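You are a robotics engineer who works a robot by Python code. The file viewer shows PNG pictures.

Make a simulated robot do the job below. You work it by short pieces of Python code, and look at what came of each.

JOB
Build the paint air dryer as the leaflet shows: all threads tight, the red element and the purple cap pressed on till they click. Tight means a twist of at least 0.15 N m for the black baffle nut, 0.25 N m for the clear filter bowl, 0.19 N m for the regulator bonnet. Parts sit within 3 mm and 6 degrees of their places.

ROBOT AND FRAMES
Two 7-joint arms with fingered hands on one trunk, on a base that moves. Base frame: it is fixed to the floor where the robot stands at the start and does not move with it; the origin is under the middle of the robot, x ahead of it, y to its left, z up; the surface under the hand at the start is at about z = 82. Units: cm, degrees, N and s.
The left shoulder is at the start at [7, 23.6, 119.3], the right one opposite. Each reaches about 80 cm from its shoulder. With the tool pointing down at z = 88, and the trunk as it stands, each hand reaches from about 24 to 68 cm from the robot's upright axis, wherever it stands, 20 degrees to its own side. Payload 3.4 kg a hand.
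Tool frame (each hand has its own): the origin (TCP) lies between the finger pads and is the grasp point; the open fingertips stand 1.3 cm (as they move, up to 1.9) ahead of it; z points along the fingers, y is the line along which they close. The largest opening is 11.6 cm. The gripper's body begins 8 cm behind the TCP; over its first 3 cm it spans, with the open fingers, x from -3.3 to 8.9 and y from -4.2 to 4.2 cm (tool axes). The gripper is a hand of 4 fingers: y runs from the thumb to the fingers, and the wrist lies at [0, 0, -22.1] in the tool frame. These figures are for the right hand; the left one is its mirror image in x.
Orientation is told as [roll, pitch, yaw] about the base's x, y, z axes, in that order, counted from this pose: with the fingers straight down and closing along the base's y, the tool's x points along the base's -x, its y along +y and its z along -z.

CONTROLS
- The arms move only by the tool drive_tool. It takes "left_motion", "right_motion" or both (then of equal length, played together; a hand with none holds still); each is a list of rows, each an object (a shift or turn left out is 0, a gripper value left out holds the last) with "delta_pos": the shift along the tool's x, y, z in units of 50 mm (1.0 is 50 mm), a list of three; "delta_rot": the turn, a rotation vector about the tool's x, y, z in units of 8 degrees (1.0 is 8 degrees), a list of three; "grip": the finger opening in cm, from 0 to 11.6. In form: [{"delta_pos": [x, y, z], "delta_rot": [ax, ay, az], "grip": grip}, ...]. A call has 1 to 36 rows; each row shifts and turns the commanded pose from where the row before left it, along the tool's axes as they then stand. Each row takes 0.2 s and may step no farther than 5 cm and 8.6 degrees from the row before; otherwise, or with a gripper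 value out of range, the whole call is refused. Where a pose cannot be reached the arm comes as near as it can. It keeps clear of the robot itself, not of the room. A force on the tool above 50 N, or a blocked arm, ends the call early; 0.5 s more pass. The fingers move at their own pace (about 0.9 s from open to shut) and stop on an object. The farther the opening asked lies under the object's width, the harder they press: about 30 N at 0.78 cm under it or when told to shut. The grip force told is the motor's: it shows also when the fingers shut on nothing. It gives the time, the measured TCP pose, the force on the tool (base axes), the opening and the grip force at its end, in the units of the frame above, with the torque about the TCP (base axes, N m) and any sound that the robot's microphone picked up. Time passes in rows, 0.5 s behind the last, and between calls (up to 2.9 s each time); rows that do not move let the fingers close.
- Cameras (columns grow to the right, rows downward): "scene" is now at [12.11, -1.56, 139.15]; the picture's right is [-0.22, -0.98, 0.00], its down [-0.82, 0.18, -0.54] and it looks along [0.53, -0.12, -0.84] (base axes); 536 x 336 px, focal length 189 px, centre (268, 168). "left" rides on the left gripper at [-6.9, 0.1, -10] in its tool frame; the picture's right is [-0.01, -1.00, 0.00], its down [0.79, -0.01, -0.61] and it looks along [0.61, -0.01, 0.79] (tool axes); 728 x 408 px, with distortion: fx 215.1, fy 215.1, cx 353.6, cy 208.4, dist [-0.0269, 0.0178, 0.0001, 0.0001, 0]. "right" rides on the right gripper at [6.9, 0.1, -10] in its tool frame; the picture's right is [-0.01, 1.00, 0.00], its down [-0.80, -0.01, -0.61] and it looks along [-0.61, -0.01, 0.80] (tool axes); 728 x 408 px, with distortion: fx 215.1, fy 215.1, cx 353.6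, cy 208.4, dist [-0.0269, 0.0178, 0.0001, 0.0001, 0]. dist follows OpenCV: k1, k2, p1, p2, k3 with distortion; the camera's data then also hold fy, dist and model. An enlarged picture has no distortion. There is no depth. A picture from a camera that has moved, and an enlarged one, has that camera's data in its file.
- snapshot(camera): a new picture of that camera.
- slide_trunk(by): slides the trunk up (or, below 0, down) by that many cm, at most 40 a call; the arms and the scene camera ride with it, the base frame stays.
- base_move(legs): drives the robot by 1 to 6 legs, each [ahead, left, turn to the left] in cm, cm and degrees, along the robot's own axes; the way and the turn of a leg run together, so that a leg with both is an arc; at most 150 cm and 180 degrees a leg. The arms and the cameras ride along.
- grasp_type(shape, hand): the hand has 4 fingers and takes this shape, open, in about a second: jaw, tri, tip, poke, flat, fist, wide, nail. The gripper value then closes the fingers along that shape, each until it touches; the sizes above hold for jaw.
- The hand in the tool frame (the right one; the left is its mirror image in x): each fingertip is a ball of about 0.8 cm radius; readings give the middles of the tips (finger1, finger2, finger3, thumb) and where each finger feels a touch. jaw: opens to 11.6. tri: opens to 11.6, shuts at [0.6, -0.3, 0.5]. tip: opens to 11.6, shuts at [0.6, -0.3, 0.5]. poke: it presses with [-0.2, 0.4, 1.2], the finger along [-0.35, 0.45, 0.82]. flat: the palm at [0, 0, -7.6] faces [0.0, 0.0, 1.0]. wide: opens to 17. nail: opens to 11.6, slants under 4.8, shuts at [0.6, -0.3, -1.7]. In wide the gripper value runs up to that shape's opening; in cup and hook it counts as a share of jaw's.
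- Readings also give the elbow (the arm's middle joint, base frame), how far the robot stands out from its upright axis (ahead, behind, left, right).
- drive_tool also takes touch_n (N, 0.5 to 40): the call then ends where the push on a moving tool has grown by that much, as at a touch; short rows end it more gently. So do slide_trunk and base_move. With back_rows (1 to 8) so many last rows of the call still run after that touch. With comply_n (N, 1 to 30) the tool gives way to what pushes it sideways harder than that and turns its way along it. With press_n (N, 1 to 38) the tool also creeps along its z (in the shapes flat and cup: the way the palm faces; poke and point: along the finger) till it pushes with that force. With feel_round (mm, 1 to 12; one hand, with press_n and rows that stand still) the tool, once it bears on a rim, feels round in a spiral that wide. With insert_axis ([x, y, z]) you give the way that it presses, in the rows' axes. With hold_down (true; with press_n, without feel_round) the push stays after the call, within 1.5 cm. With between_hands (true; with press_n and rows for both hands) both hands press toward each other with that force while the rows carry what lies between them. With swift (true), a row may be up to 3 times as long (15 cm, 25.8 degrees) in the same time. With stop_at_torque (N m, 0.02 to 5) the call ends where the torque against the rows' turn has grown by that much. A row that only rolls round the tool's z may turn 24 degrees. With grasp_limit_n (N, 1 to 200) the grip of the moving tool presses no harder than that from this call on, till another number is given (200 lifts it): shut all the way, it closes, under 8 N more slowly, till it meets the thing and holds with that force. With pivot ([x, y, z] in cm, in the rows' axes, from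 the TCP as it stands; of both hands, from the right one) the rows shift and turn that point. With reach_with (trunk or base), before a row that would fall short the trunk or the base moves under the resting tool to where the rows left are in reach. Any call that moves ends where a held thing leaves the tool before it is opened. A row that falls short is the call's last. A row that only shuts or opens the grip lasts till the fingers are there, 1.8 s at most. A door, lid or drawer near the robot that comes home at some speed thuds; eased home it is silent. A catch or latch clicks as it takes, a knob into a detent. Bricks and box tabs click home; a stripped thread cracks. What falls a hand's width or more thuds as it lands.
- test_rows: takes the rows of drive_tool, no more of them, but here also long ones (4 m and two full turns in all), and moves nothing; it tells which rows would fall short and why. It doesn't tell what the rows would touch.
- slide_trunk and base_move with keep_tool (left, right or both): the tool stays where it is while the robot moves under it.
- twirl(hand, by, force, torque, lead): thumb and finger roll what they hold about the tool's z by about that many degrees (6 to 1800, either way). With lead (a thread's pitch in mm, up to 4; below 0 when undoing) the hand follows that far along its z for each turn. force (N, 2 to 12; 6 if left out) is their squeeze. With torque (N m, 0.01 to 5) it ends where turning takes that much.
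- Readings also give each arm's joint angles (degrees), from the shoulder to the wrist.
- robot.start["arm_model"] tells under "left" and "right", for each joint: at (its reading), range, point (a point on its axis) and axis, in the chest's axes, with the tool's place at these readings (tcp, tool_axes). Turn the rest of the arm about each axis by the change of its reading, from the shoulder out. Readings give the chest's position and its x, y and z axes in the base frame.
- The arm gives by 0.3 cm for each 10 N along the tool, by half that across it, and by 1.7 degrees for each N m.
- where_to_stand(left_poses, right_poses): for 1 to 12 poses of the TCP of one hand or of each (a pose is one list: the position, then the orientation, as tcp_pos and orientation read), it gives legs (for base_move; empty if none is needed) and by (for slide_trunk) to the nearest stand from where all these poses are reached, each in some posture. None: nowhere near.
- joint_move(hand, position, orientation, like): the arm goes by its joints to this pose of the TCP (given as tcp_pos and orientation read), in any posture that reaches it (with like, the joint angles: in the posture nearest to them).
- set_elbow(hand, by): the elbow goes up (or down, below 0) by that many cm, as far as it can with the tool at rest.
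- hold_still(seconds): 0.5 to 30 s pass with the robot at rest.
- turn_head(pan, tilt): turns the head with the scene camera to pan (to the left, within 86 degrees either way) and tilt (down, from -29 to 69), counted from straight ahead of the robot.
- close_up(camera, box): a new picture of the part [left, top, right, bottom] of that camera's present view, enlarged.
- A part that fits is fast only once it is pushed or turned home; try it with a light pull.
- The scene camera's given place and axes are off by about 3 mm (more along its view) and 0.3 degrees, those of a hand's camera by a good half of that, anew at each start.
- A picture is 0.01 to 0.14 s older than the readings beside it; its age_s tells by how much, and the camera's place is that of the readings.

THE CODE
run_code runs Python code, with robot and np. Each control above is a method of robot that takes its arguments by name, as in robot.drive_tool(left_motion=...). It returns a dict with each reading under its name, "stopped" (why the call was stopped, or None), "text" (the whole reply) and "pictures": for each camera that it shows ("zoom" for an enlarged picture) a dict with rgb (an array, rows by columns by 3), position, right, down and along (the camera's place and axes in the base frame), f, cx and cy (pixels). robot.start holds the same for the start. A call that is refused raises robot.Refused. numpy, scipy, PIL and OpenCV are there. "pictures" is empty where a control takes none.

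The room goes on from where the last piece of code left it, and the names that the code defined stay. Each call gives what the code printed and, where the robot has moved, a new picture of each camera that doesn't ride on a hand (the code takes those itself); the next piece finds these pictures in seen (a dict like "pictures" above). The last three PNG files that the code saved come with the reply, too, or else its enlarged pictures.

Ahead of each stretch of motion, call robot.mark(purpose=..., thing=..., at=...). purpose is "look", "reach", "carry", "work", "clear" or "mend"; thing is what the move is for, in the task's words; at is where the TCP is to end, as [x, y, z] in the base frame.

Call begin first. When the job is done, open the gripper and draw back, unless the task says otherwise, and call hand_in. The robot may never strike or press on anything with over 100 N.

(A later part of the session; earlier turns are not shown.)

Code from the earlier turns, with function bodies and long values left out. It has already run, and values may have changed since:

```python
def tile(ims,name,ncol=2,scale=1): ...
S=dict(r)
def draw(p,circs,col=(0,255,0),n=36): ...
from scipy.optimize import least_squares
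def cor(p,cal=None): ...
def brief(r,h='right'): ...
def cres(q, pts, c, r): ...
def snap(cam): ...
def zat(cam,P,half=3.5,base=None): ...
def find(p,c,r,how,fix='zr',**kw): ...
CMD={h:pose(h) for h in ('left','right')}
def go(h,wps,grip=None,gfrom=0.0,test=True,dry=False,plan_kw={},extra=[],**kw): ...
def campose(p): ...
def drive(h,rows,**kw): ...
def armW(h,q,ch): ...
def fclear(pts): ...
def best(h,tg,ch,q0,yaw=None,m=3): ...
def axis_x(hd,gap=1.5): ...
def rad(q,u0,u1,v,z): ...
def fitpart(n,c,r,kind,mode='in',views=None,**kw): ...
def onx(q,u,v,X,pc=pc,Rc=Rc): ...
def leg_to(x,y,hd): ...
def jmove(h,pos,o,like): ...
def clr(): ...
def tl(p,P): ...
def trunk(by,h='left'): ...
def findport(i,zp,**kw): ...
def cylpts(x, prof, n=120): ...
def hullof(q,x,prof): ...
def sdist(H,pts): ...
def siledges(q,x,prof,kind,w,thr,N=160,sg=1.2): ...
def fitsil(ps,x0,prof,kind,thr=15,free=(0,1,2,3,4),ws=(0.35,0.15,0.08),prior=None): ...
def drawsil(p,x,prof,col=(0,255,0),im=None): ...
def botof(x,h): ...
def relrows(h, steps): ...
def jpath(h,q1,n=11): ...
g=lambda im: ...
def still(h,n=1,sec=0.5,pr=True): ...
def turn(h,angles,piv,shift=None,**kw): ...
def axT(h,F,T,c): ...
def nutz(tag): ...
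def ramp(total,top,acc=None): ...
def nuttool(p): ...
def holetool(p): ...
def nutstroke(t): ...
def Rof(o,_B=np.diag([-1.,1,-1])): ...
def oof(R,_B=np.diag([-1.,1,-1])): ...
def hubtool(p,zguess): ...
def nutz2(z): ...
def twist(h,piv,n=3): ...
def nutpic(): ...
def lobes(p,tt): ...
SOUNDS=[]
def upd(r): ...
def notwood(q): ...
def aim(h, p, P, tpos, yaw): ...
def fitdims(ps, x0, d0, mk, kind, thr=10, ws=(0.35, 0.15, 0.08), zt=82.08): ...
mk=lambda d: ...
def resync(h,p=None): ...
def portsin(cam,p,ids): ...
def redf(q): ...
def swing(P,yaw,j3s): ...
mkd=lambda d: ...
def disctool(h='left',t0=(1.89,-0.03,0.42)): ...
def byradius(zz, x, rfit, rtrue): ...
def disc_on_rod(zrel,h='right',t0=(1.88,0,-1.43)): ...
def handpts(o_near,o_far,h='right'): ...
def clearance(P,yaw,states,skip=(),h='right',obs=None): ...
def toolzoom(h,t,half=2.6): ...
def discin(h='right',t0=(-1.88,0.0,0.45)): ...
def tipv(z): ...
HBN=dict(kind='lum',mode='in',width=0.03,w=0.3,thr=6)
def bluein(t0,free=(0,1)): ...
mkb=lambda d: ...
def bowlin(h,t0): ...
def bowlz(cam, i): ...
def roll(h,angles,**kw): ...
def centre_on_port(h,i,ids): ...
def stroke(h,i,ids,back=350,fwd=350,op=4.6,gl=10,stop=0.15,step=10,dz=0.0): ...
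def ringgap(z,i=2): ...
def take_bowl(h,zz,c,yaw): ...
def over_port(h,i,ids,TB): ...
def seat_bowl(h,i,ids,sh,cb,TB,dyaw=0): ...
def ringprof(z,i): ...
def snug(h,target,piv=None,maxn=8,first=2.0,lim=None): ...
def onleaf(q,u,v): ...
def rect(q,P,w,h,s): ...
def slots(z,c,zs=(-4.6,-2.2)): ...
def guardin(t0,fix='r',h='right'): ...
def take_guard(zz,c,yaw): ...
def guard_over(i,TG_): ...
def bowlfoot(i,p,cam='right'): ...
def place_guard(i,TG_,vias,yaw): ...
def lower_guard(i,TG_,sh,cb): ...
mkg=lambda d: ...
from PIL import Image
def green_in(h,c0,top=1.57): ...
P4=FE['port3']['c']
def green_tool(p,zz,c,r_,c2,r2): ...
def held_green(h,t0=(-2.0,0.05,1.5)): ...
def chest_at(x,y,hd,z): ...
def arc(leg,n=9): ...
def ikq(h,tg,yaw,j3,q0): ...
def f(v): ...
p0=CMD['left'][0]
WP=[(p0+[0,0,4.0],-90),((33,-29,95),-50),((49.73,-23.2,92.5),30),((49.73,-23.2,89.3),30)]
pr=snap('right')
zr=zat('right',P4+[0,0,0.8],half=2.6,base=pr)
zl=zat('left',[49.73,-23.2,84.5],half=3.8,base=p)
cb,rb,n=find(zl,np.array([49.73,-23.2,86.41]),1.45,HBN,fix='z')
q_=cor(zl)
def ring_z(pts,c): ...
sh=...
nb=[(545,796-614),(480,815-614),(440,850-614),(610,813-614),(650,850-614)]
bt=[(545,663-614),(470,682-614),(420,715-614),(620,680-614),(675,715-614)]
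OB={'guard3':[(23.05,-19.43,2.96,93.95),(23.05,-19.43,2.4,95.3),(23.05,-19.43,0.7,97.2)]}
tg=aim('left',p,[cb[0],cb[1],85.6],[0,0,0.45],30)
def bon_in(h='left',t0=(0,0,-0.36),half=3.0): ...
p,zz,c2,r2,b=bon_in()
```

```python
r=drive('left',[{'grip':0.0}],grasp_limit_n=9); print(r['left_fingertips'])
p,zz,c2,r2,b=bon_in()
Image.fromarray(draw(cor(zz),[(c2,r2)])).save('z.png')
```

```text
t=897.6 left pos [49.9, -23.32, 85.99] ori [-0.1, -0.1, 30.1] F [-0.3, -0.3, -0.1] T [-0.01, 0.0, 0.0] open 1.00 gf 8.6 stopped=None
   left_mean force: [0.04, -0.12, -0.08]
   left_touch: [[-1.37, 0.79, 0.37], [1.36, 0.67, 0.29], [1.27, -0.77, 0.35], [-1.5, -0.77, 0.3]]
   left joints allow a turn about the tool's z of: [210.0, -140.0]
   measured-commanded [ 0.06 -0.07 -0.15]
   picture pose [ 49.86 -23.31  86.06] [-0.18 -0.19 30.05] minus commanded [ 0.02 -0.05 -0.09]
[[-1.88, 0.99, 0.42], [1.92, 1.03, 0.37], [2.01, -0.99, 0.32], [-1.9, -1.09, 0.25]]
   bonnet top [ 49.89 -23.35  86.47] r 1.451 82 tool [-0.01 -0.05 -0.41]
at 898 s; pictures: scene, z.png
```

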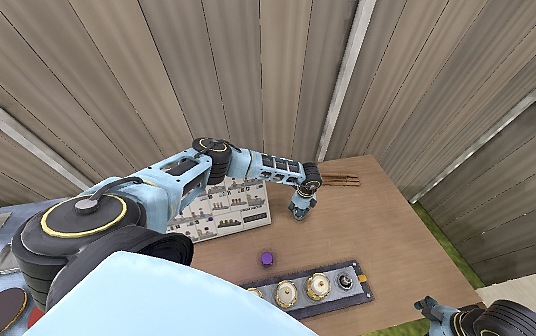

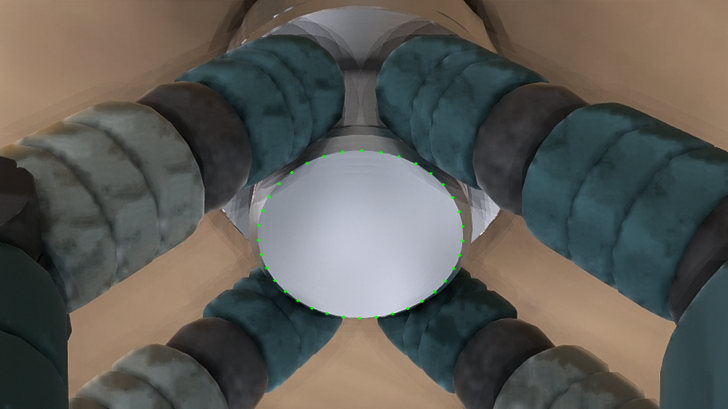

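```python
p0=CMD['left'][0]; T=np.array([P4[0],P4[1],95.2])
robot.mark(purpose='carry',thing='regulator bonnet',at=[float(T[0]),float(T[1]),91.9])
WP=[(p0+[0,0,5],30),((42,-26,96),65),((28,-28.93,96.2),130),(T,140)]
r=go('left',WP,plan_kw=dict(v=3.6,w=8.4,acc=0.9,blend=4)); print(r['left_joint angles'])
p,zz,c2,r2,b=bon_in()
pr=snap('right'); zr=zat('right',P4+[0,0,2.6],half=3.6,base=pr)
Image.fromarray(p['rgb']).save('l.png'); tile([zr,draw(cor(zz),[(c2,r2)])],'z.png',1,scale=1.5)
```

```text
t=902.0 left pos [22.9, -29.04, 95.24] ori [0.3, -0.1, 139.9] F [0.5, -0.4, -0.7] T [-0.01, -0.03, -0.01] open 0.99 gf 8.9 stopped=None
   left_touch: [[-1.47, 0.75, 0.28], [1.41, 0.55, 0.27], [1.36, -0.86, 0.37], [-1.5, -0.71, 0.36]]
   left joints allow a turn about the tool's z of: [360.0, -10.0]
   measured-commanded [-0.15 -0.11  0.04]
   picture pose [ 22.98 -28.99  95.21] [  0.14  -0.17 139.93] minus commanded [-0.07 -0.06  0.01]
[42.1, -3.1, -76.2, 87.5, -139.4, 99.2, 172.6]
   bonnet top [ 23.   -28.9   95.69] r 1.462 82 tool [-0.05 -0.08 -0.48]
at 902 s; pictures: scene, l.png, z.png
```

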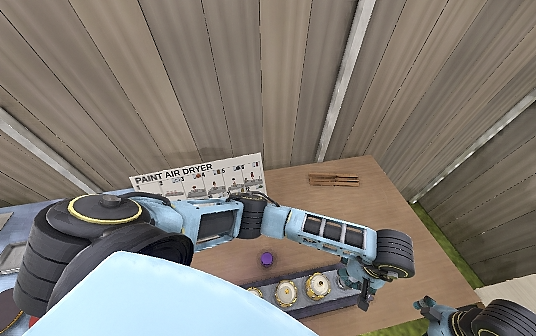

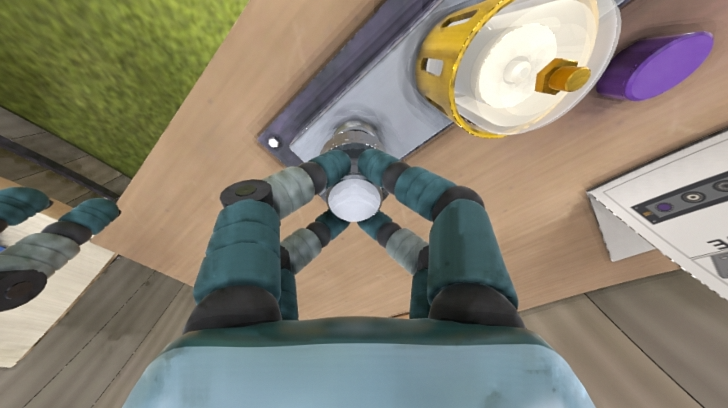

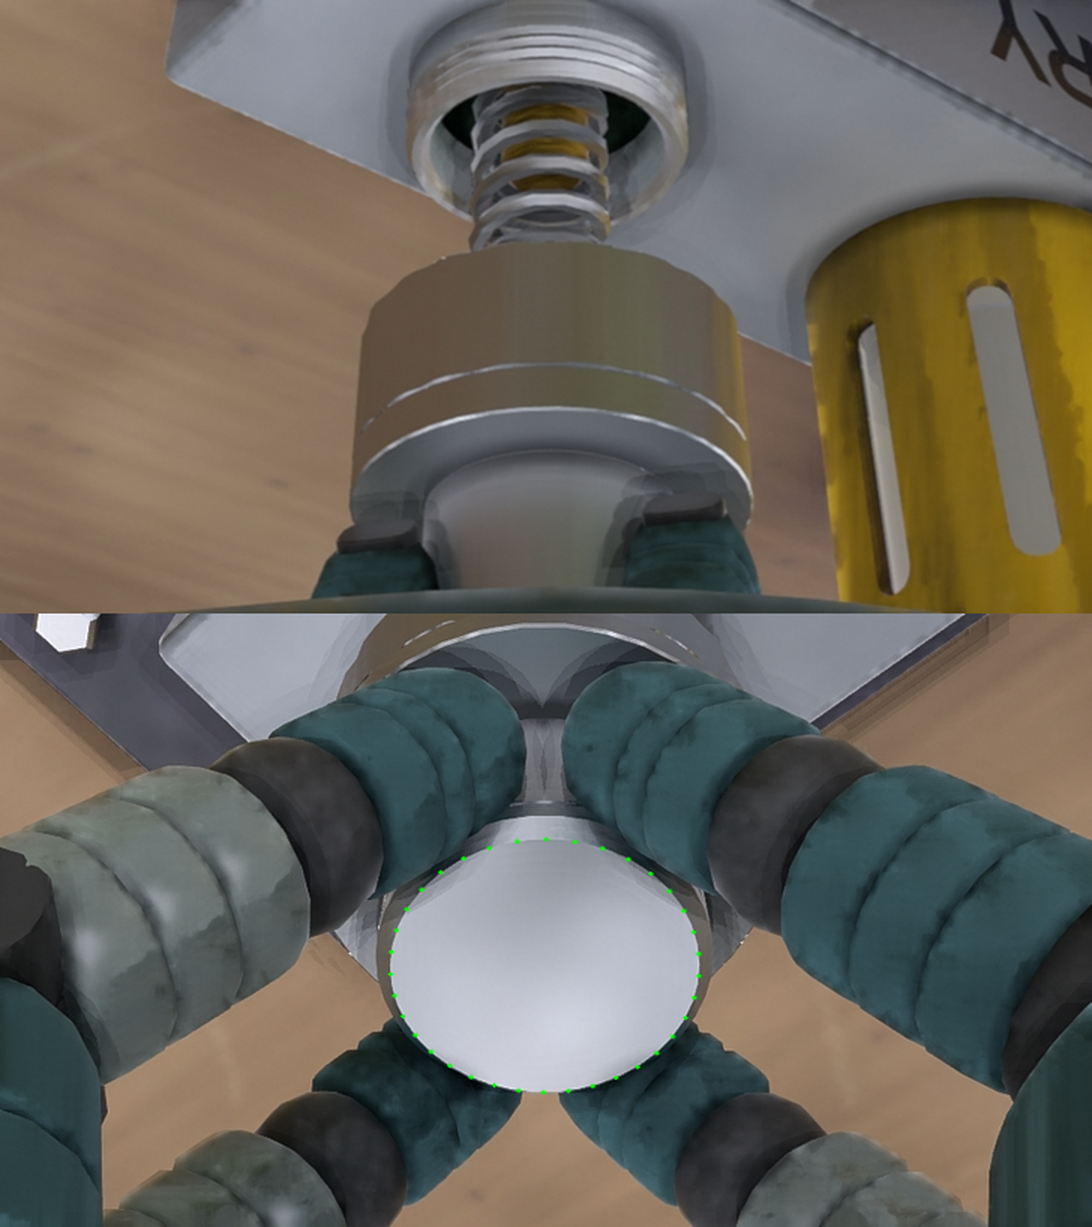

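```python
d=P4[:2]-b[:2]; print(d)
r=drive('left',relrows('left',[[d[0]/2,d[1]/2,-0.4],[d[0]/2,d[1]/2,-0.7],[0,0,-0.6],[0,0,-0.35],[0,0,-0.1]]),touch_n=3)
p,zz,c2,r2,b=bon_in()
pr=snap('right'); zr=zat('right',P4+[0,0,0.9],half=2.4,base=pr); zl=zat('left',P4+[0,0,0.9],half=2.8,base=p)
print(findport(3,zat('right',P4,3.0,base=pr)))
Image.fromarray(zr['rgb']).resize((1456,818),Image.LANCZOS).save('r.png'); Image.fromarray(zl['rgb']).resize((1456,818),Image.LANCZOS).save('l.png')
```

```text
[ 0.06 -0.04]
t=903.7 left pos [23.07, -29.11, 93.03] ori [0.3, -0.1, 139.8] F [0.4, 0.5, -1.1] T [0.0, 0.04, 0.04] open 0.92 gf 9.5 stopped=None
   left_touch: [[-1.39, 0.67, 0.32], [1.48, 0.55, 0.24], [1.3, -0.85, 0.33], [-1.43, -0.71, 0.35]]
   left joints allow a turn about the tool's z of: [360.0, -10.0]
   measured-commanded [-0.04 -0.14 -0.02]
   picture pose [ 23.14 -29.01  93.02] [  0.21  -0.1  139.87] minus commanded [ 0.03 -0.04 -0.03]
   bonnet top [ 23.15 -28.91  93.52] r 1.464 81 tool [-0.06 -0.08 -0.5 ]
(array([ 22.9 , -28.92,  88.27]), 35)
at 904 s; pictures: scene, r.png, l.png
```

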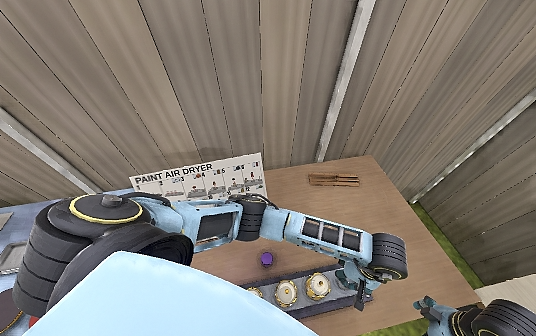

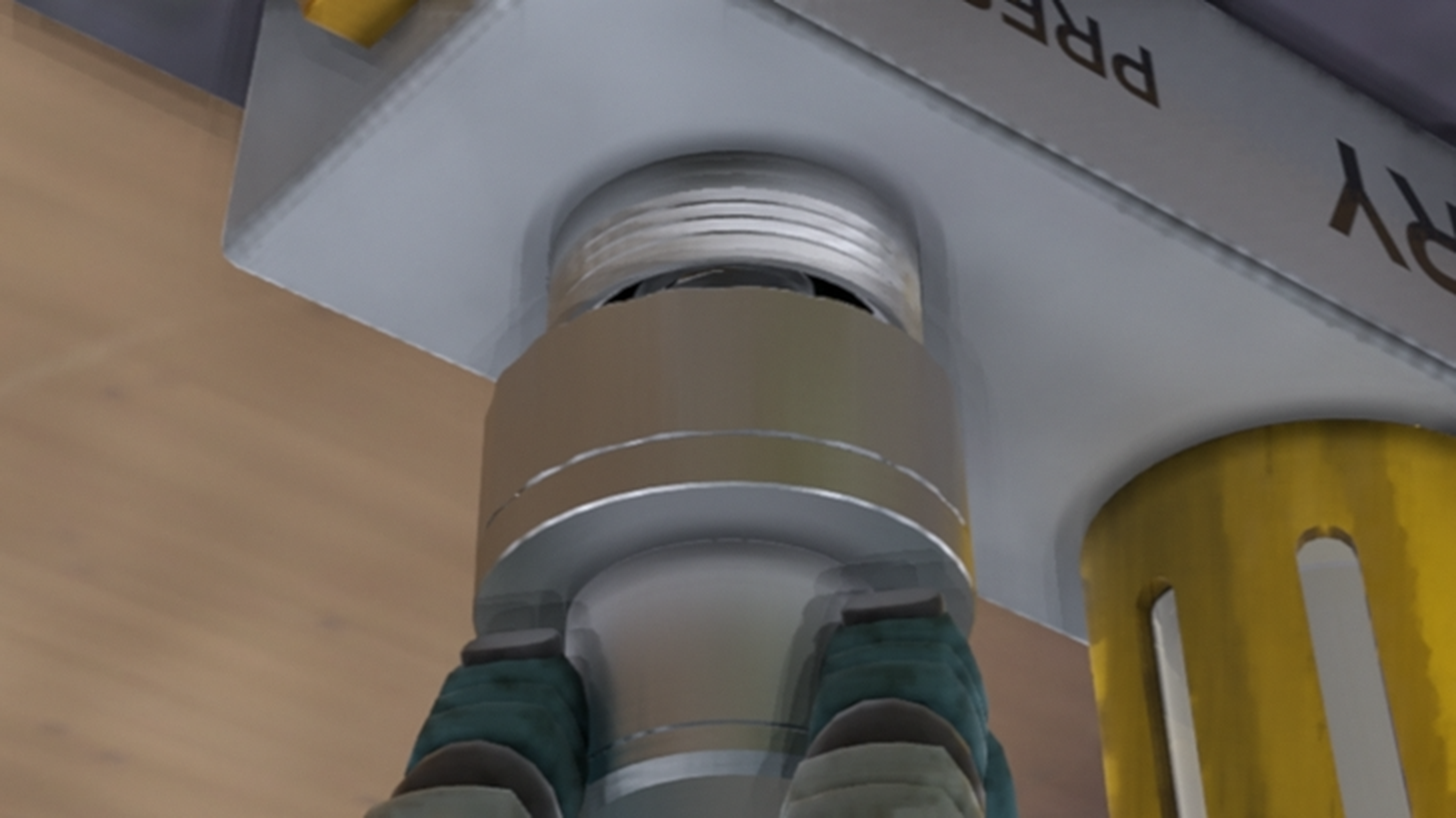

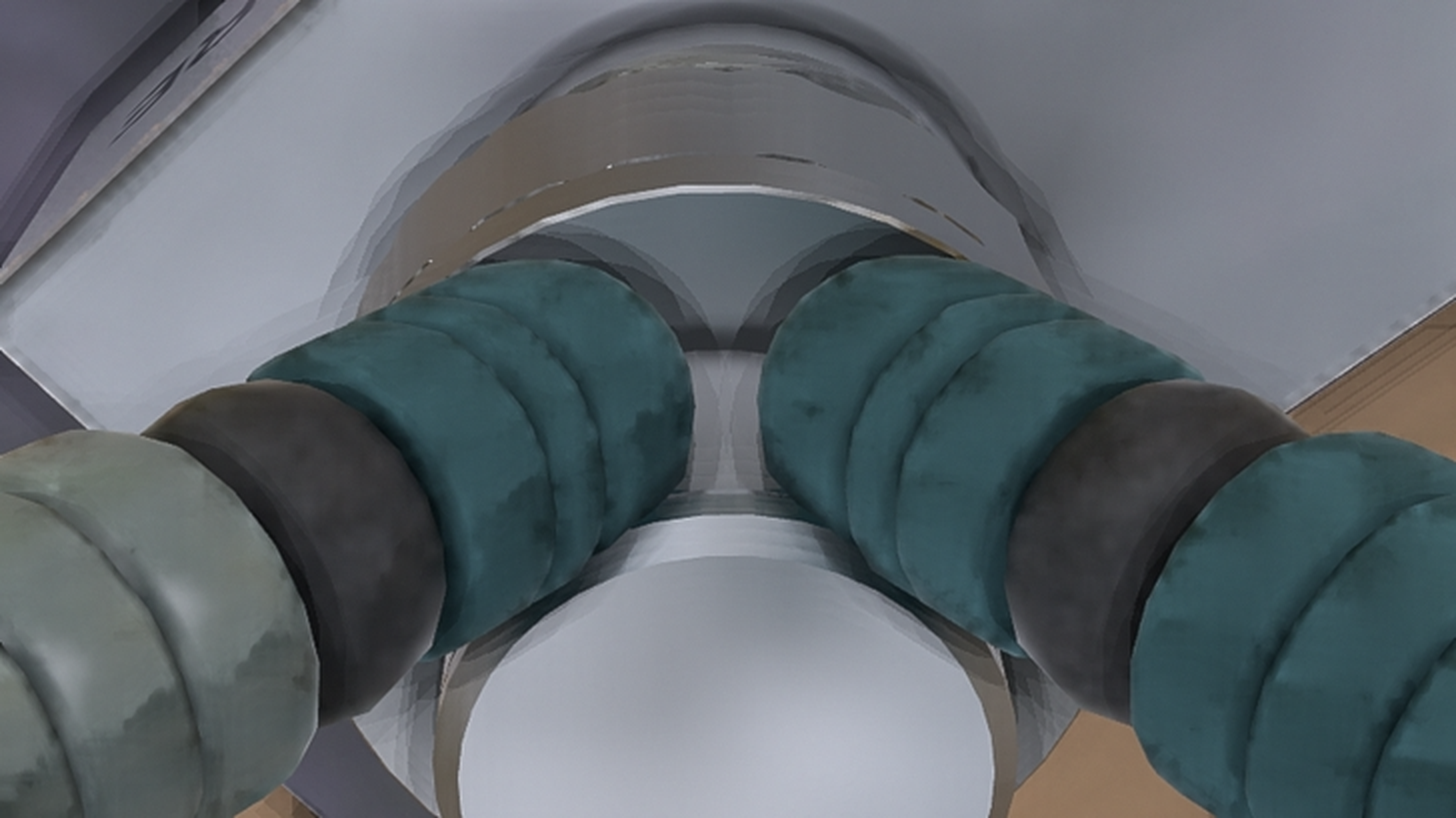

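```python
ql_=cor(zl); qr_=cor(zr); H=lambda a:np.array(a,float)/2+0.25
def fitxy(q,pts,c,r,free='xy'):
    idx=['xyzr'.index(k) for k in free]; x0=np.r_[c,r].astype(float)
    def f(v): x=x0.copy(); x[idx]=v; return cres(q,pts,x[:3],x[3])
    s=least_squares(f,x0[idx]); x=x0.copy(); x[idx]=s.x; return x,np.round(s.fun,2)
print('R collar foot',fitxy(qr_,H([(553,255),(575,211),(640,168),(735,151),(830,170),(890,210),(918,258)]),[23,-28.93,87.07],2.08,'xyr'))
print('R bonnet shoulder',fitxy(qr_,H([(474,615),(500,560),(570,513),(650,490),(725,482),(810,492),(880,517),(950,565),(975,612)]),[23,-28.93,91.3],2.5,'xyr'))
print('R bonnet bottom',fitxy(qr_,H([(486,415),(497,380),(550,333),(620,302),(725,287),(815,296),(885,320),(948,378),(962,410)]),[23,-28.93,89.15],2.52,'xyr'))
print('L collar foot',fitxy(ql_,H([(548,92),(620,42),(730,22),(830,42),(910,90)]),[23,-28.93,87.07],2.08,'xy'))
print('L bonnet shoulder',fitxy(ql_,H([(355,718),(400,778),(1078,712),(1030,782),(500,240),(600,200),(715,185),(830,198),(950,250)]),[23,-28.93,91.3],2.5,'xyr'))
print('L bonnet bottom',fitxy(ql_,H([(390,240),(430,185),(510,118),(590,84),(715,68),(840,85),(935,135),(1015,215)]),[23,-28.93,89.15],2.52,'xy'))
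print(ql_['right'],qr_['right'])
```

```text
R collar foot (array([ 22.99, -28.99,  87.07,   2.06]), array([-0.  , -0.  ,  0.01,  0.02, -0.01, -0.03,  0.02]))
R bonnet shoulder (array([ 23.04, -29.09,  91.3 ,   2.49]), array([ 0.  , -0.01, -0.  ,  0.01,  0.03,  0.01, -0.02, -0.02,  0.02]))
R bonnet bottom (array([ 23.03, -29.09,  89.15,   2.54]), array([ 0.  ,  0.01, -0.02, -0.01, -0.  ,  0.01,  0.02, -0.01, -0.  ]))
L collar foot (array([ 23.12, -28.86,  87.07,   2.08]), array([-0.02,  0.02,  0.01, -0.  , -0.01]))
L bonnet shoulder (array([ 23.12, -28.97,  91.3 ,   2.53]), array([-0.  ,  0.01, -0.02,  0.01, -0.01, -0.  ,  0.  ,  0.01,  0.  ]))
L bonnet bottom (array([ 23.1 , -29.  ,  89.15,   2.52]), array([ 0.  ,  0.  ,  0.01, -0.  , -0.02,  0.01,  0.  ,  0.  ]))
[ 0.64  0.77 -0.  ] [-0.62  0.79 -0.  ]
at 904 s; pictures: none, as the robot has not moved
```

```python
r=drive('left',relrows('left',[[-0.02,0.12,-0.2],[0,0,-0.25],[0,0,-0.25]]+[[0,0,-0.15]]*7),touch_n=3)
print(r['left_fingertips'])
p,zz,c2,r2,b=bon_in()
pr=snap('right'); zr=zat('right',P4+[0,0,0.9],half=2.4,base=pr)
Image.fromarray(zr['rgb']).resize((1456,818),Image.LANCZOS).save('r.png')
```

```text
t=906.3 left pos [23.2, -28.89, 91.53] ori [0.3, -0.1, 139.8] F [-0.3, -2.3, -1.5] T [0.03, 0.01, 0.02] open 1.02 gf 9.1 stopped=stopped in row 10 (left hand): the force on the tool changed by as much as was asked; the commanded pose now lies on the row's line, as far along as the tool got
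   left_touch: [[-1.45, 0.73, 0.29], [1.46, 0.62, 0.2], [1.46, -0.83, 0.27], [-1.48, -0.54, 0.32]]
   left joints allow a turn about the tool's z of: [360.0, -10.0]
   stopped in row 10 (left hand): the force on the tool changed by as much as was asked; the commanded pose now lies on the row's line, as far along as the tool got
   picture pose [ 22.99 -28.68  91.58] [  0.15  -0.09 139.75] minus commanded [-0.21  0.21  0.05]
[[-1.91, 0.9, 0.35], [1.94, 1.02, 0.29], [2.01, -0.99, 0.32], [-1.9, -1.06, 0.3]]
   bonnet top [ 22.98 -28.62  92.07] r 1.463 81 tool [-0.04 -0.04 -0.49]
at 906 s; pictures: scene, r.png
```

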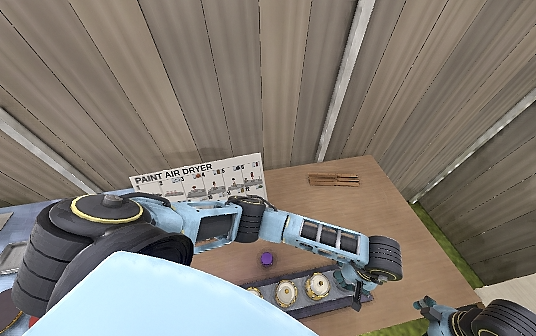

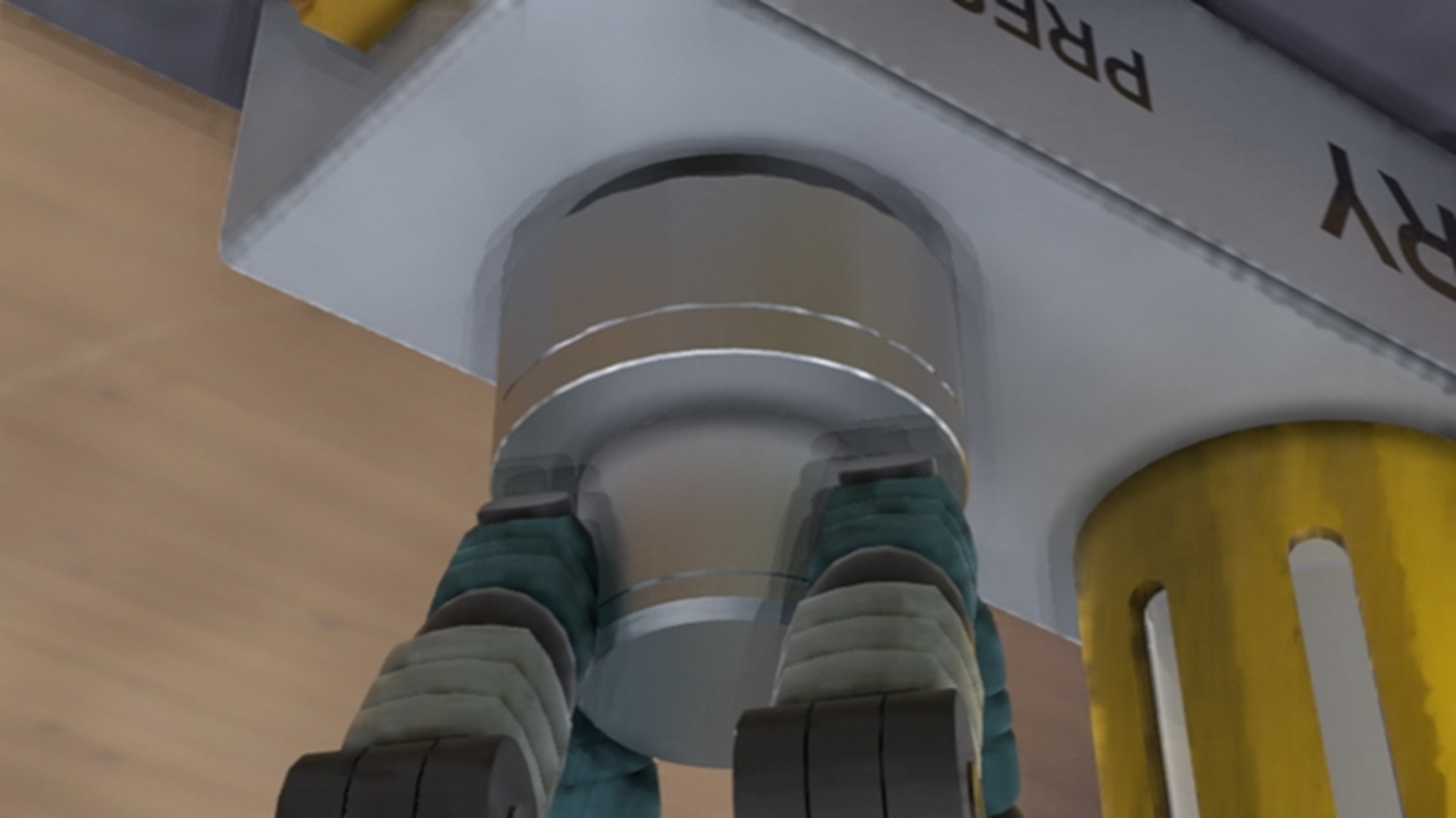

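```python
robot.mark(purpose='work',thing='regulator bonnet',at=[float(P4[0]),float(P4[1]),91.0])
ZR=[zr]
r=turn('left',[5]+[11.4]*30+[5],None,shift=[-0.01,-0.05,0],press_n=2,stop_at_torque=0.15)
print(r['left_fingertips'],r['left_joint angles'])
p,zz,c2,r2,b=bon_in()
pr=snap('right'); zr=zat('right',P4+[0,0,0.9],half=2.4,base=pr); ZR.append(zr)
tile([ZR[0],zr],'r.png',1,scale=1.5)
```

```text
t=913.3 left pos [23.1, -29.13, 91.36] ori [0.0, 0.2, 147.8] F [1.0, 0.1, 2.2] T [0.0, -0.01, 0.04] open 0.98 gf 9.3 stopped=None
   left_touch: [[-1.43, 0.66, 0.28], [1.43, 0.5, 0.29], [1.37, -0.68, 0.27], [-1.49, -0.63, 0.38]]
   left joints allow a turn about the tool's z of: [0.0, -360.0]
   yaw 139.8 -> 147.8 dz -0.17 pivot at [ 23.1  -29.13  91.36]
[[-1.91, 0.9, 0.35], [1.88, 0.84, 0.29], [1.82, -0.89, 0.33], [-1.91, -0.91, 0.29]] [77.0, -8.1, -116.1, 82.2, -100.9, 64.8, -163.7]
   bonnet top [ 23.11 -28.72  91.81] r 1.468 81 tool [-0.04 -0.06 -0.53]
at 913 s; pictures: scene, r.png
```

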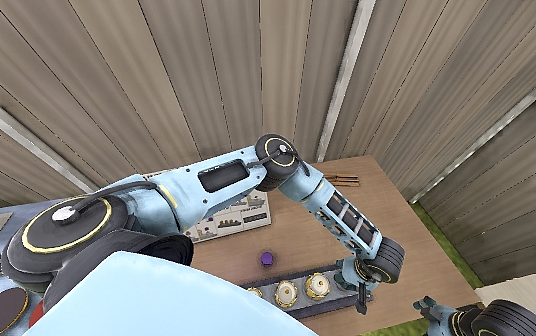

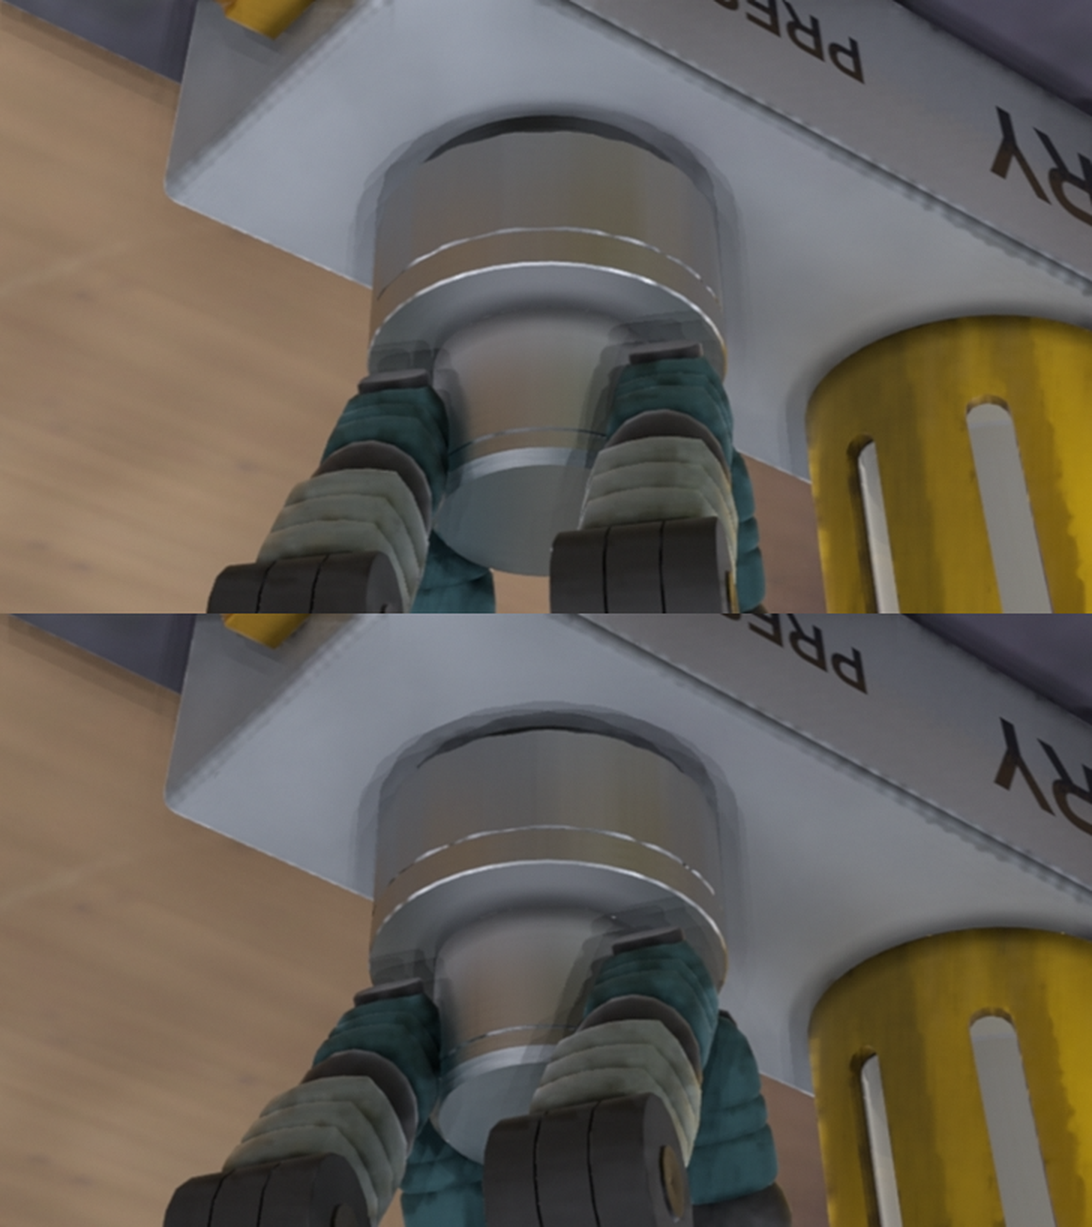

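```python
def back_and_grip(back,gl,op=2.4,ztop=-0.42):
    h='left'
    rows=[{'grip':op}]+[{'delta_rot':[0,0,a/8]} for a in ramp(-back,23.5)]
    r=robot.drive_tool(left_motion=rows); brief(r,h); resync(h)
    p,zz,c2,r2,b=bon_in(); t=tl(p,b)-np.array([-0.03,-0.04,ztop]); assert np.abs(t).max()<0.45,t
    rows=([{'delta_pos':(t/5).tolist()}] if np.linalg.norm(t)>0.1 else [])+[{'grip':0.0}]
    r=drive(h,rows,grasp_limit_n=gl); print(r['left_fingertips']); return r
r=back_and_grip(350,9)
r=roll('left',[5]+[11.3]*30+[5],press_n=2,stop_at_torque=0.15)
print(r['left_fingertips'],r['left_joint angles'])
p,zz,c2,r2,b=bon_in()
pr=snap('right'); zr=zat('right',P4+[0,0,0.9],half=2.4,base=pr); ZR.append(zr)
tile(ZR[-2:],'r.png',1,scale=1.5)
```

```text
t=918.0 left pos [23.1, -28.88, 91.3] ori [0.0, -0.2, 138.1] F [0.5, 0.3, 0.5] T [-0.02, -0.04, 0.05] open 2.37 gf 0.0 stopped=None
   left joints allow a turn about the tool's z of: [350.0, -10.0]
   bonnet top [ 23.17 -28.79  91.79] r 1.483 76 tool [ 0.04  0.01 -0.63]
t=919.4 left pos [23.06, -28.96, 91.36] ori [0.0, -0.2, 138.0] F [-1.0, -1.2, 0.3] T [-0.01, -0.02, 0.0] open 0.76 gf 8.9 stopped=None
   left_touch: [[-1.43, 0.57, 0.31], [1.28, 0.72, 0.42], [1.41, -0.78, 0.26], [-1.38, -0.77, 0.22]]
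   left joints allow a turn about the tool's z of: [350.0, -10.0]
   measured-commanded [-0.08 -0.06 -0.08]
   picture pose [ 23.04 -29.07  91.34] [ -0.18  -0.21 138.03] minus commanded [-0.1  -0.17 -0.09]
[[-1.92, 0.93, 0.41], [1.96, 0.86, 0.41], [1.94, -1.17, 0.38], [-1.97, -0.99, 0.37]]
t=926.3 left pos [23.09, -29.06, 91.14] ori [-0.1, 0.0, 148.9] F [-0.8, -2.2, 1.6] T [-0.01, 0.0, 0.02] open 0.70 gf 9.0 stopped=None
   left_touch: [[-1.39, 0.59, 0.32], [1.46, 0.61, 0.47], [1.36, -0.75, 0.43], [-1.49, -0.54, 0.23]]
   left joints allow a turn about the tool's z of: [10.0, -360.0]
   yaw 138.0 -> 148.9 dz -0.22 pivot at [ 23.09 -29.06  91.14]
[[-2.01, 0.95, 0.25], [1.91, 0.83, 0.45], [1.91, -1.13, 0.41], [-1.98, -0.75, 0.29]] [77.2, -8.5, -116.7, 81.8, -100.3, 64.2, -162.7]
   bonnet top [ 23.05 -28.76  91.69] r 1.469 82 tool [-0.06 -0.14 -0.53]
at 926 s; pictures: scene, r.png
```

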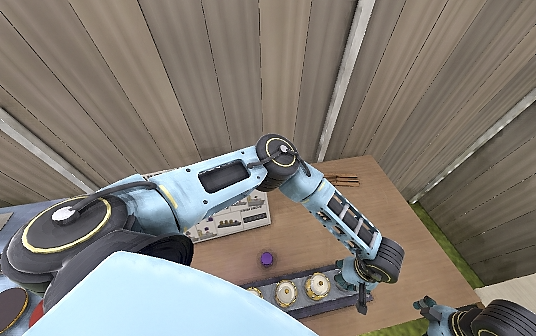

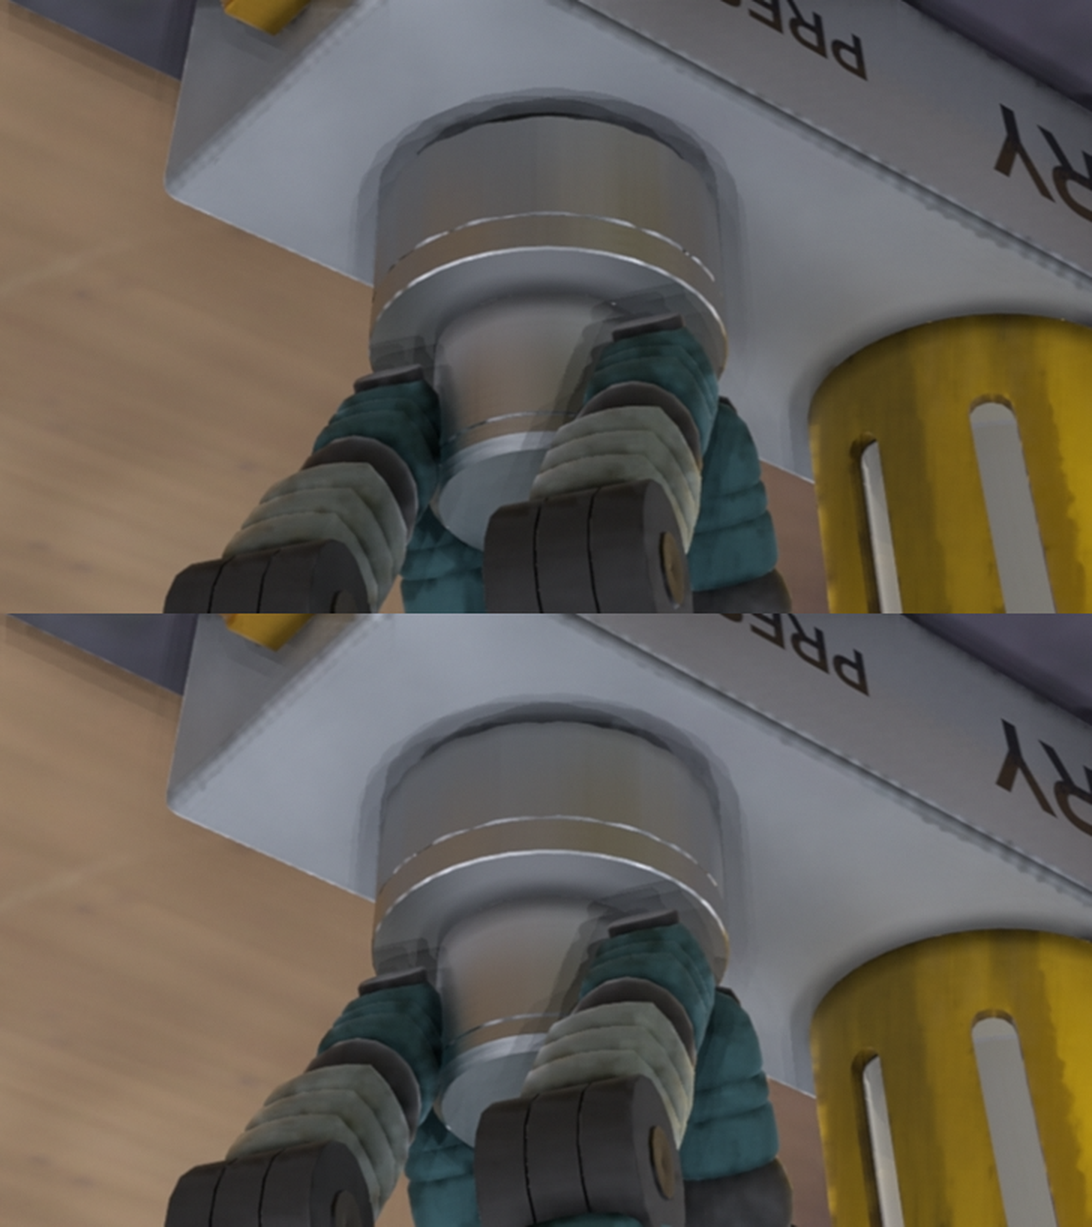

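```python
r=back_and_grip(350,8)
r=roll('left',[6]+[12]*20+[9,7]+[5]*13,press_n=2,stop_at_torque=0.13)
print(r['left_fingertips'],r['left_joint angles'])
p,zz,c2,r2,b=bon_in()
pr=snap('right'); zr=zat('right',P4+[0,0,0.9],half=2.4,base=pr); ZR.append(zr)
tile(ZR[-2:],'r.png',1,scale=1.5)
```

```text
t=931.0 left pos [23.1, -28.97, 91.15] ori [0.2, 0.1, 139.1] F [-0.6, 0.6, -0.3] T [-0.01, -0.01, 0.0] open 2.45 gf 0.1 stopped=None
   left joints allow a turn about the tool's z of: [360.0, -10.0]
   bonnet top [ 23.13 -28.68  91.66] r 1.479 76 tool [-0.09 -0.1  -0.6 ]
t=932.4 left pos [23.06, -28.99, 91.14] ori [0.1, 0.0, 139.0] F [-0.8, -1.1, -0.2] T [-0.01, -0.01, 0.01] open 0.81 gf 8.3 stopped=None
   left_touch: [[-1.3, 0.68, 0.32], [1.39, 0.82, 0.47], [1.49, -0.83, 0.41], [-1.27, -0.81, 0.33]]
   left joints allow a turn about the tool's z of: [360.0, -10.0]
   measured-commanded [-0.05 -0.18 -0.15]
   picture pose [ 23.11 -28.84  91.21] [ -0.15  -0.05 138.95] minus commanded [ 0.   -0.03 -0.07]
[[-1.93, 1.0, 0.3], [1.85, 1.22, 0.41], [1.93, -1.24, 0.38], [-1.88, -0.85, 0.32]]
t=940.1 left pos [23.23, -28.96, 90.99] ori [-0.1, 0.1, 171.9] F [2.0, -3.9, 1.8] T [-0.02, -0.02, 0.05] open 0.78 gf 8.4 stopped=None
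   left_touch: [[-1.42, 0.56, 0.19], [1.4, 0.54, 0.44], [1.38, -0.93, 0.34], [-1.54, -0.59, 0.19]]
   left joints allow a turn about the tool's z of: [30.0, -340.0]
   yaw 139.0 -> 171.9 dz -0.15 pivot at [ 23.23 -28.96  90.99]
[[-1.93, 1.0, 0.3], [1.89, 1.01, 0.43], [1.87, -1.11, 0.44], [-2.01, -0.58, 0.25]] [76.4, -8.3, -116.4, 81.8, -101.2, 64.6, -139.6]
   bonnet top [ 23.13 -28.73  91.42] r 1.477 77 tool [ 0.01 -0.1  -0.59]
at 940 s; pictures: scene, r.png
```

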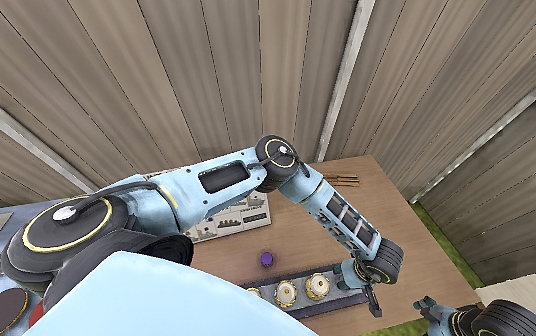

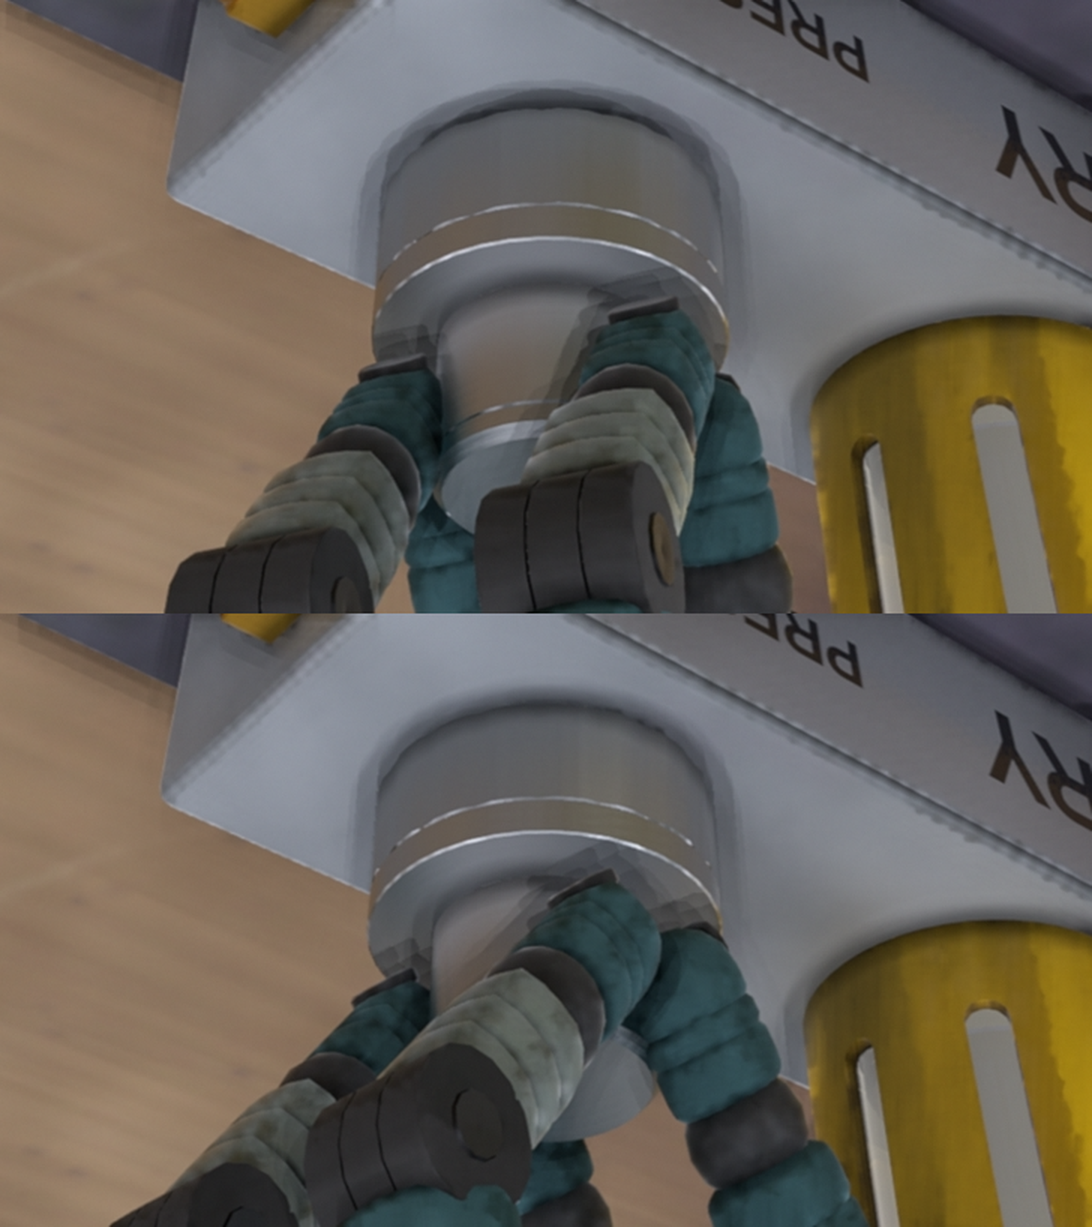

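```python
r=back_and_grip(180,9)
r=roll('left',[2]+[3.5]*34+[2],press_n=2,stop_at_torque=0.13)
print(r['left_fingertips'],r['left_joint angles'])
p,zz,c2,r2,b=bon_in()
pr=snap('right'); zr=zat('right',P4+[0,0,0.9],half=2.4,base=pr); ZR.append(zr)
tile([zr,zz],'r.png',1,scale=1.5)
```

```text
t=944.2 left pos [23.13, -28.84, 90.82] ori [0.1, 0.4, -8.0] F [-0.2, 0.4, 0.3] T [0.01, 0.05, 0.0] open 2.50 gf 0.1 stopped=None
   left joints allow a turn about the tool's z of: [210.0, -160.0]
   bonnet top [ 23.09 -28.99  91.61] r 1.493 90 tool [-0.04 -0.07 -0.69]
t=945.6 left pos [23.22, -28.85, 90.89] ori [0.1, 0.2, -8.2] F [-0.3, 0.0, 0.1] T [0.01, -0.02, -0.05] open 0.84 gf 9.3 stopped=None
   left_touch: [[-1.34, 0.77, 0.44], [1.42, 0.67, 0.43], [1.31, -0.85, 0.43], [-1.41, -0.8, 0.4]]
   left joints allow a turn about the tool's z of: [210.0, -160.0]
   measured-commanded [ 0.12  0.06 -0.25]
   picture pose [ 23.12 -28.87  91.02] [ 0.06  0.1  -8.25] minus commanded [ 0.02  0.04 -0.12]
[[-1.87, 1.02, 0.47], [1.92, 1.01, 0.36], [1.94, -0.93, 0.4], [-1.91, -0.99, 0.42]]
t=949.6 left pos [23.2, -28.86, 90.96] ori [0.2, 0.2, -59.9] F [0.1, 1.0, -0.4] T [0.0, 0.0, 0.1] open 0.69 gf 9.1 stopped=stopped in row 16 (left hand): the torque grew by the amount asked; the commanded pose is now the measured one
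   left_touch: [[-1.39, 0.69, 0.35], [1.45, 0.58, 0.31], [1.46, -0.74, 0.42], [-1.57, -0.6, 0.25]]
   left joints allow a turn about the tool's z of: [160.0, -210.0]
   stopped in row 16 (left hand): the torque grew by the amount asked; the commanded pose is now the measured one
   yaw -8.2 -> -59.9 dz 0.07 pivot at [ 23.2  -28.86  90.96]
[[-1.87, 1.02, 0.47], [1.9, 0.87, 0.28], [1.94, -0.93, 0.4], [-1.99, -0.81, 0.29]] [69.2, -5.3, -108.8, 81.5, -109.0, 71.5, -13.8]
   bonnet top [ 23.03 -28.94  91.48] r 1.471 71 tool [-0.08 -0.05 -0.54]
at 950 s; pictures: scene, r.png
```

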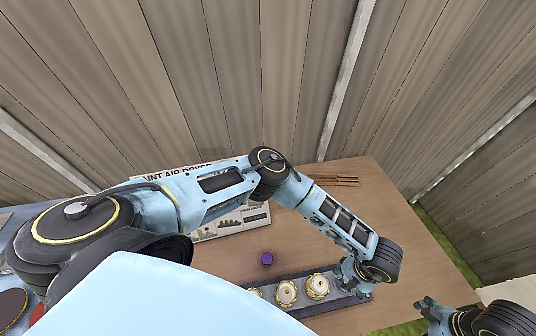

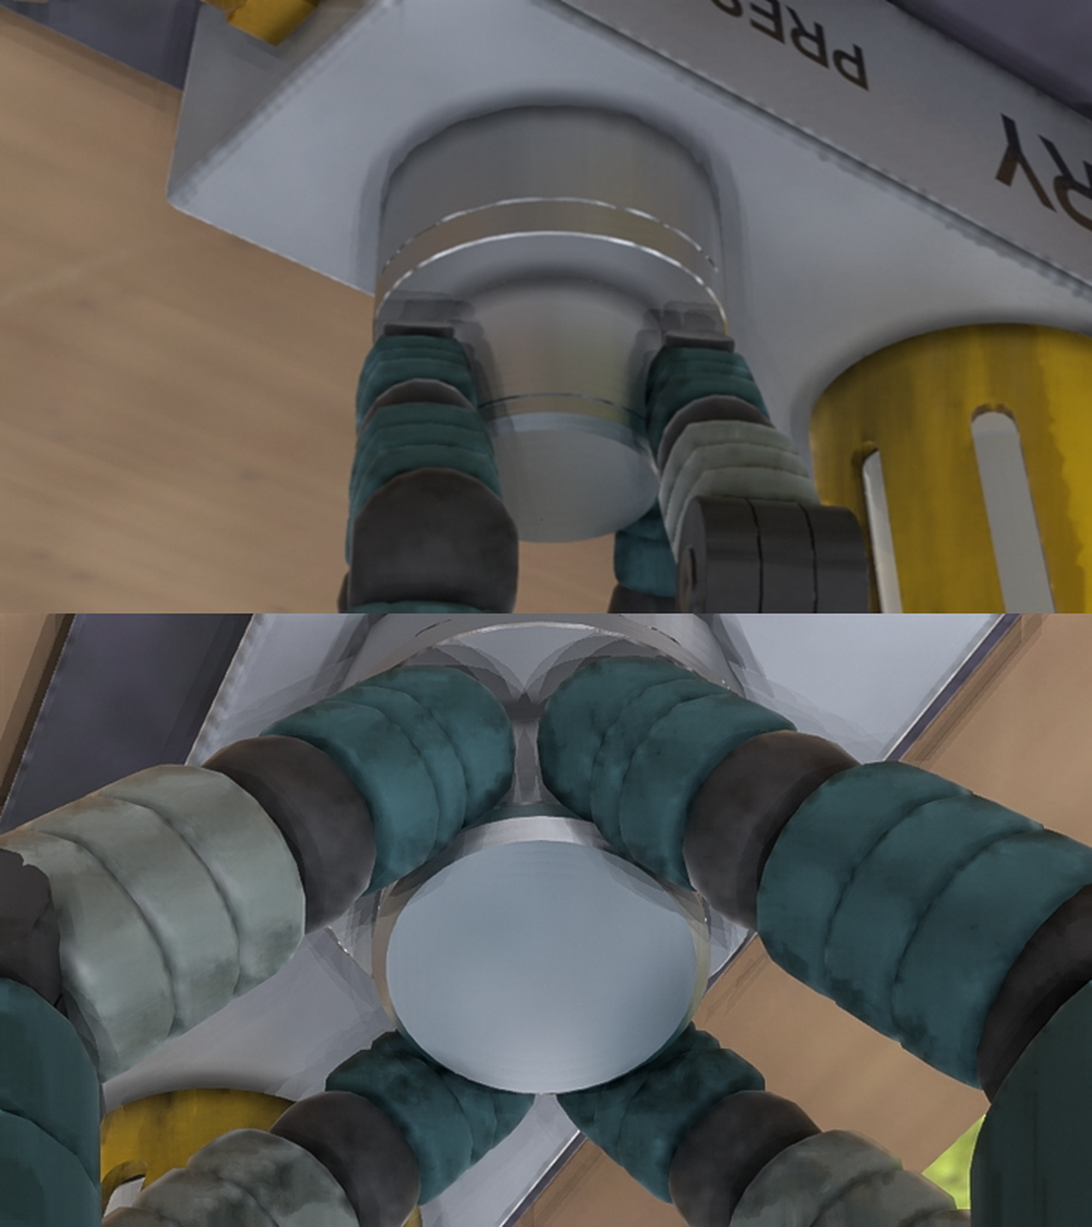

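```python
T=snug('left',0.26,first=2.0,lim=11,maxn=5); print(T,S['left_fingertips'],SOUNDS[-3:])
```

```text
yaw -61.4 Tz 0.1 F [1.1, 2.2, 0.2]
   yaw -63.4 Tz 0.13 F [1.1, 1.6, 0.8]
   yaw -67.4 Tz 0.14 F [2.6, 1.4, 1.5]
   yaw -71.1 Tz 0.15 F [1.3, 2.0, 0.9]
   yaw -75.0 Tz 0.23 F [2.9, 2.4, -0.6]
mean F [ 2.87  2.39 -0.02] T [-0.025, -0.05, 0.16] [23.16, -28.74, 90.88] [0.3, -0.1, -75.1]
0.16 [[-1.87, 1.02, 0.47], [1.86, 0.41, 0.23], [1.93, -0.89, 0.29], [-2.15, -0.59, 0.17]] [(485.1, 'heard: thud'), (504.3, 'heard: thud'), (504.3, 'heard: thud')]
at 954 s; pictures: scene
```

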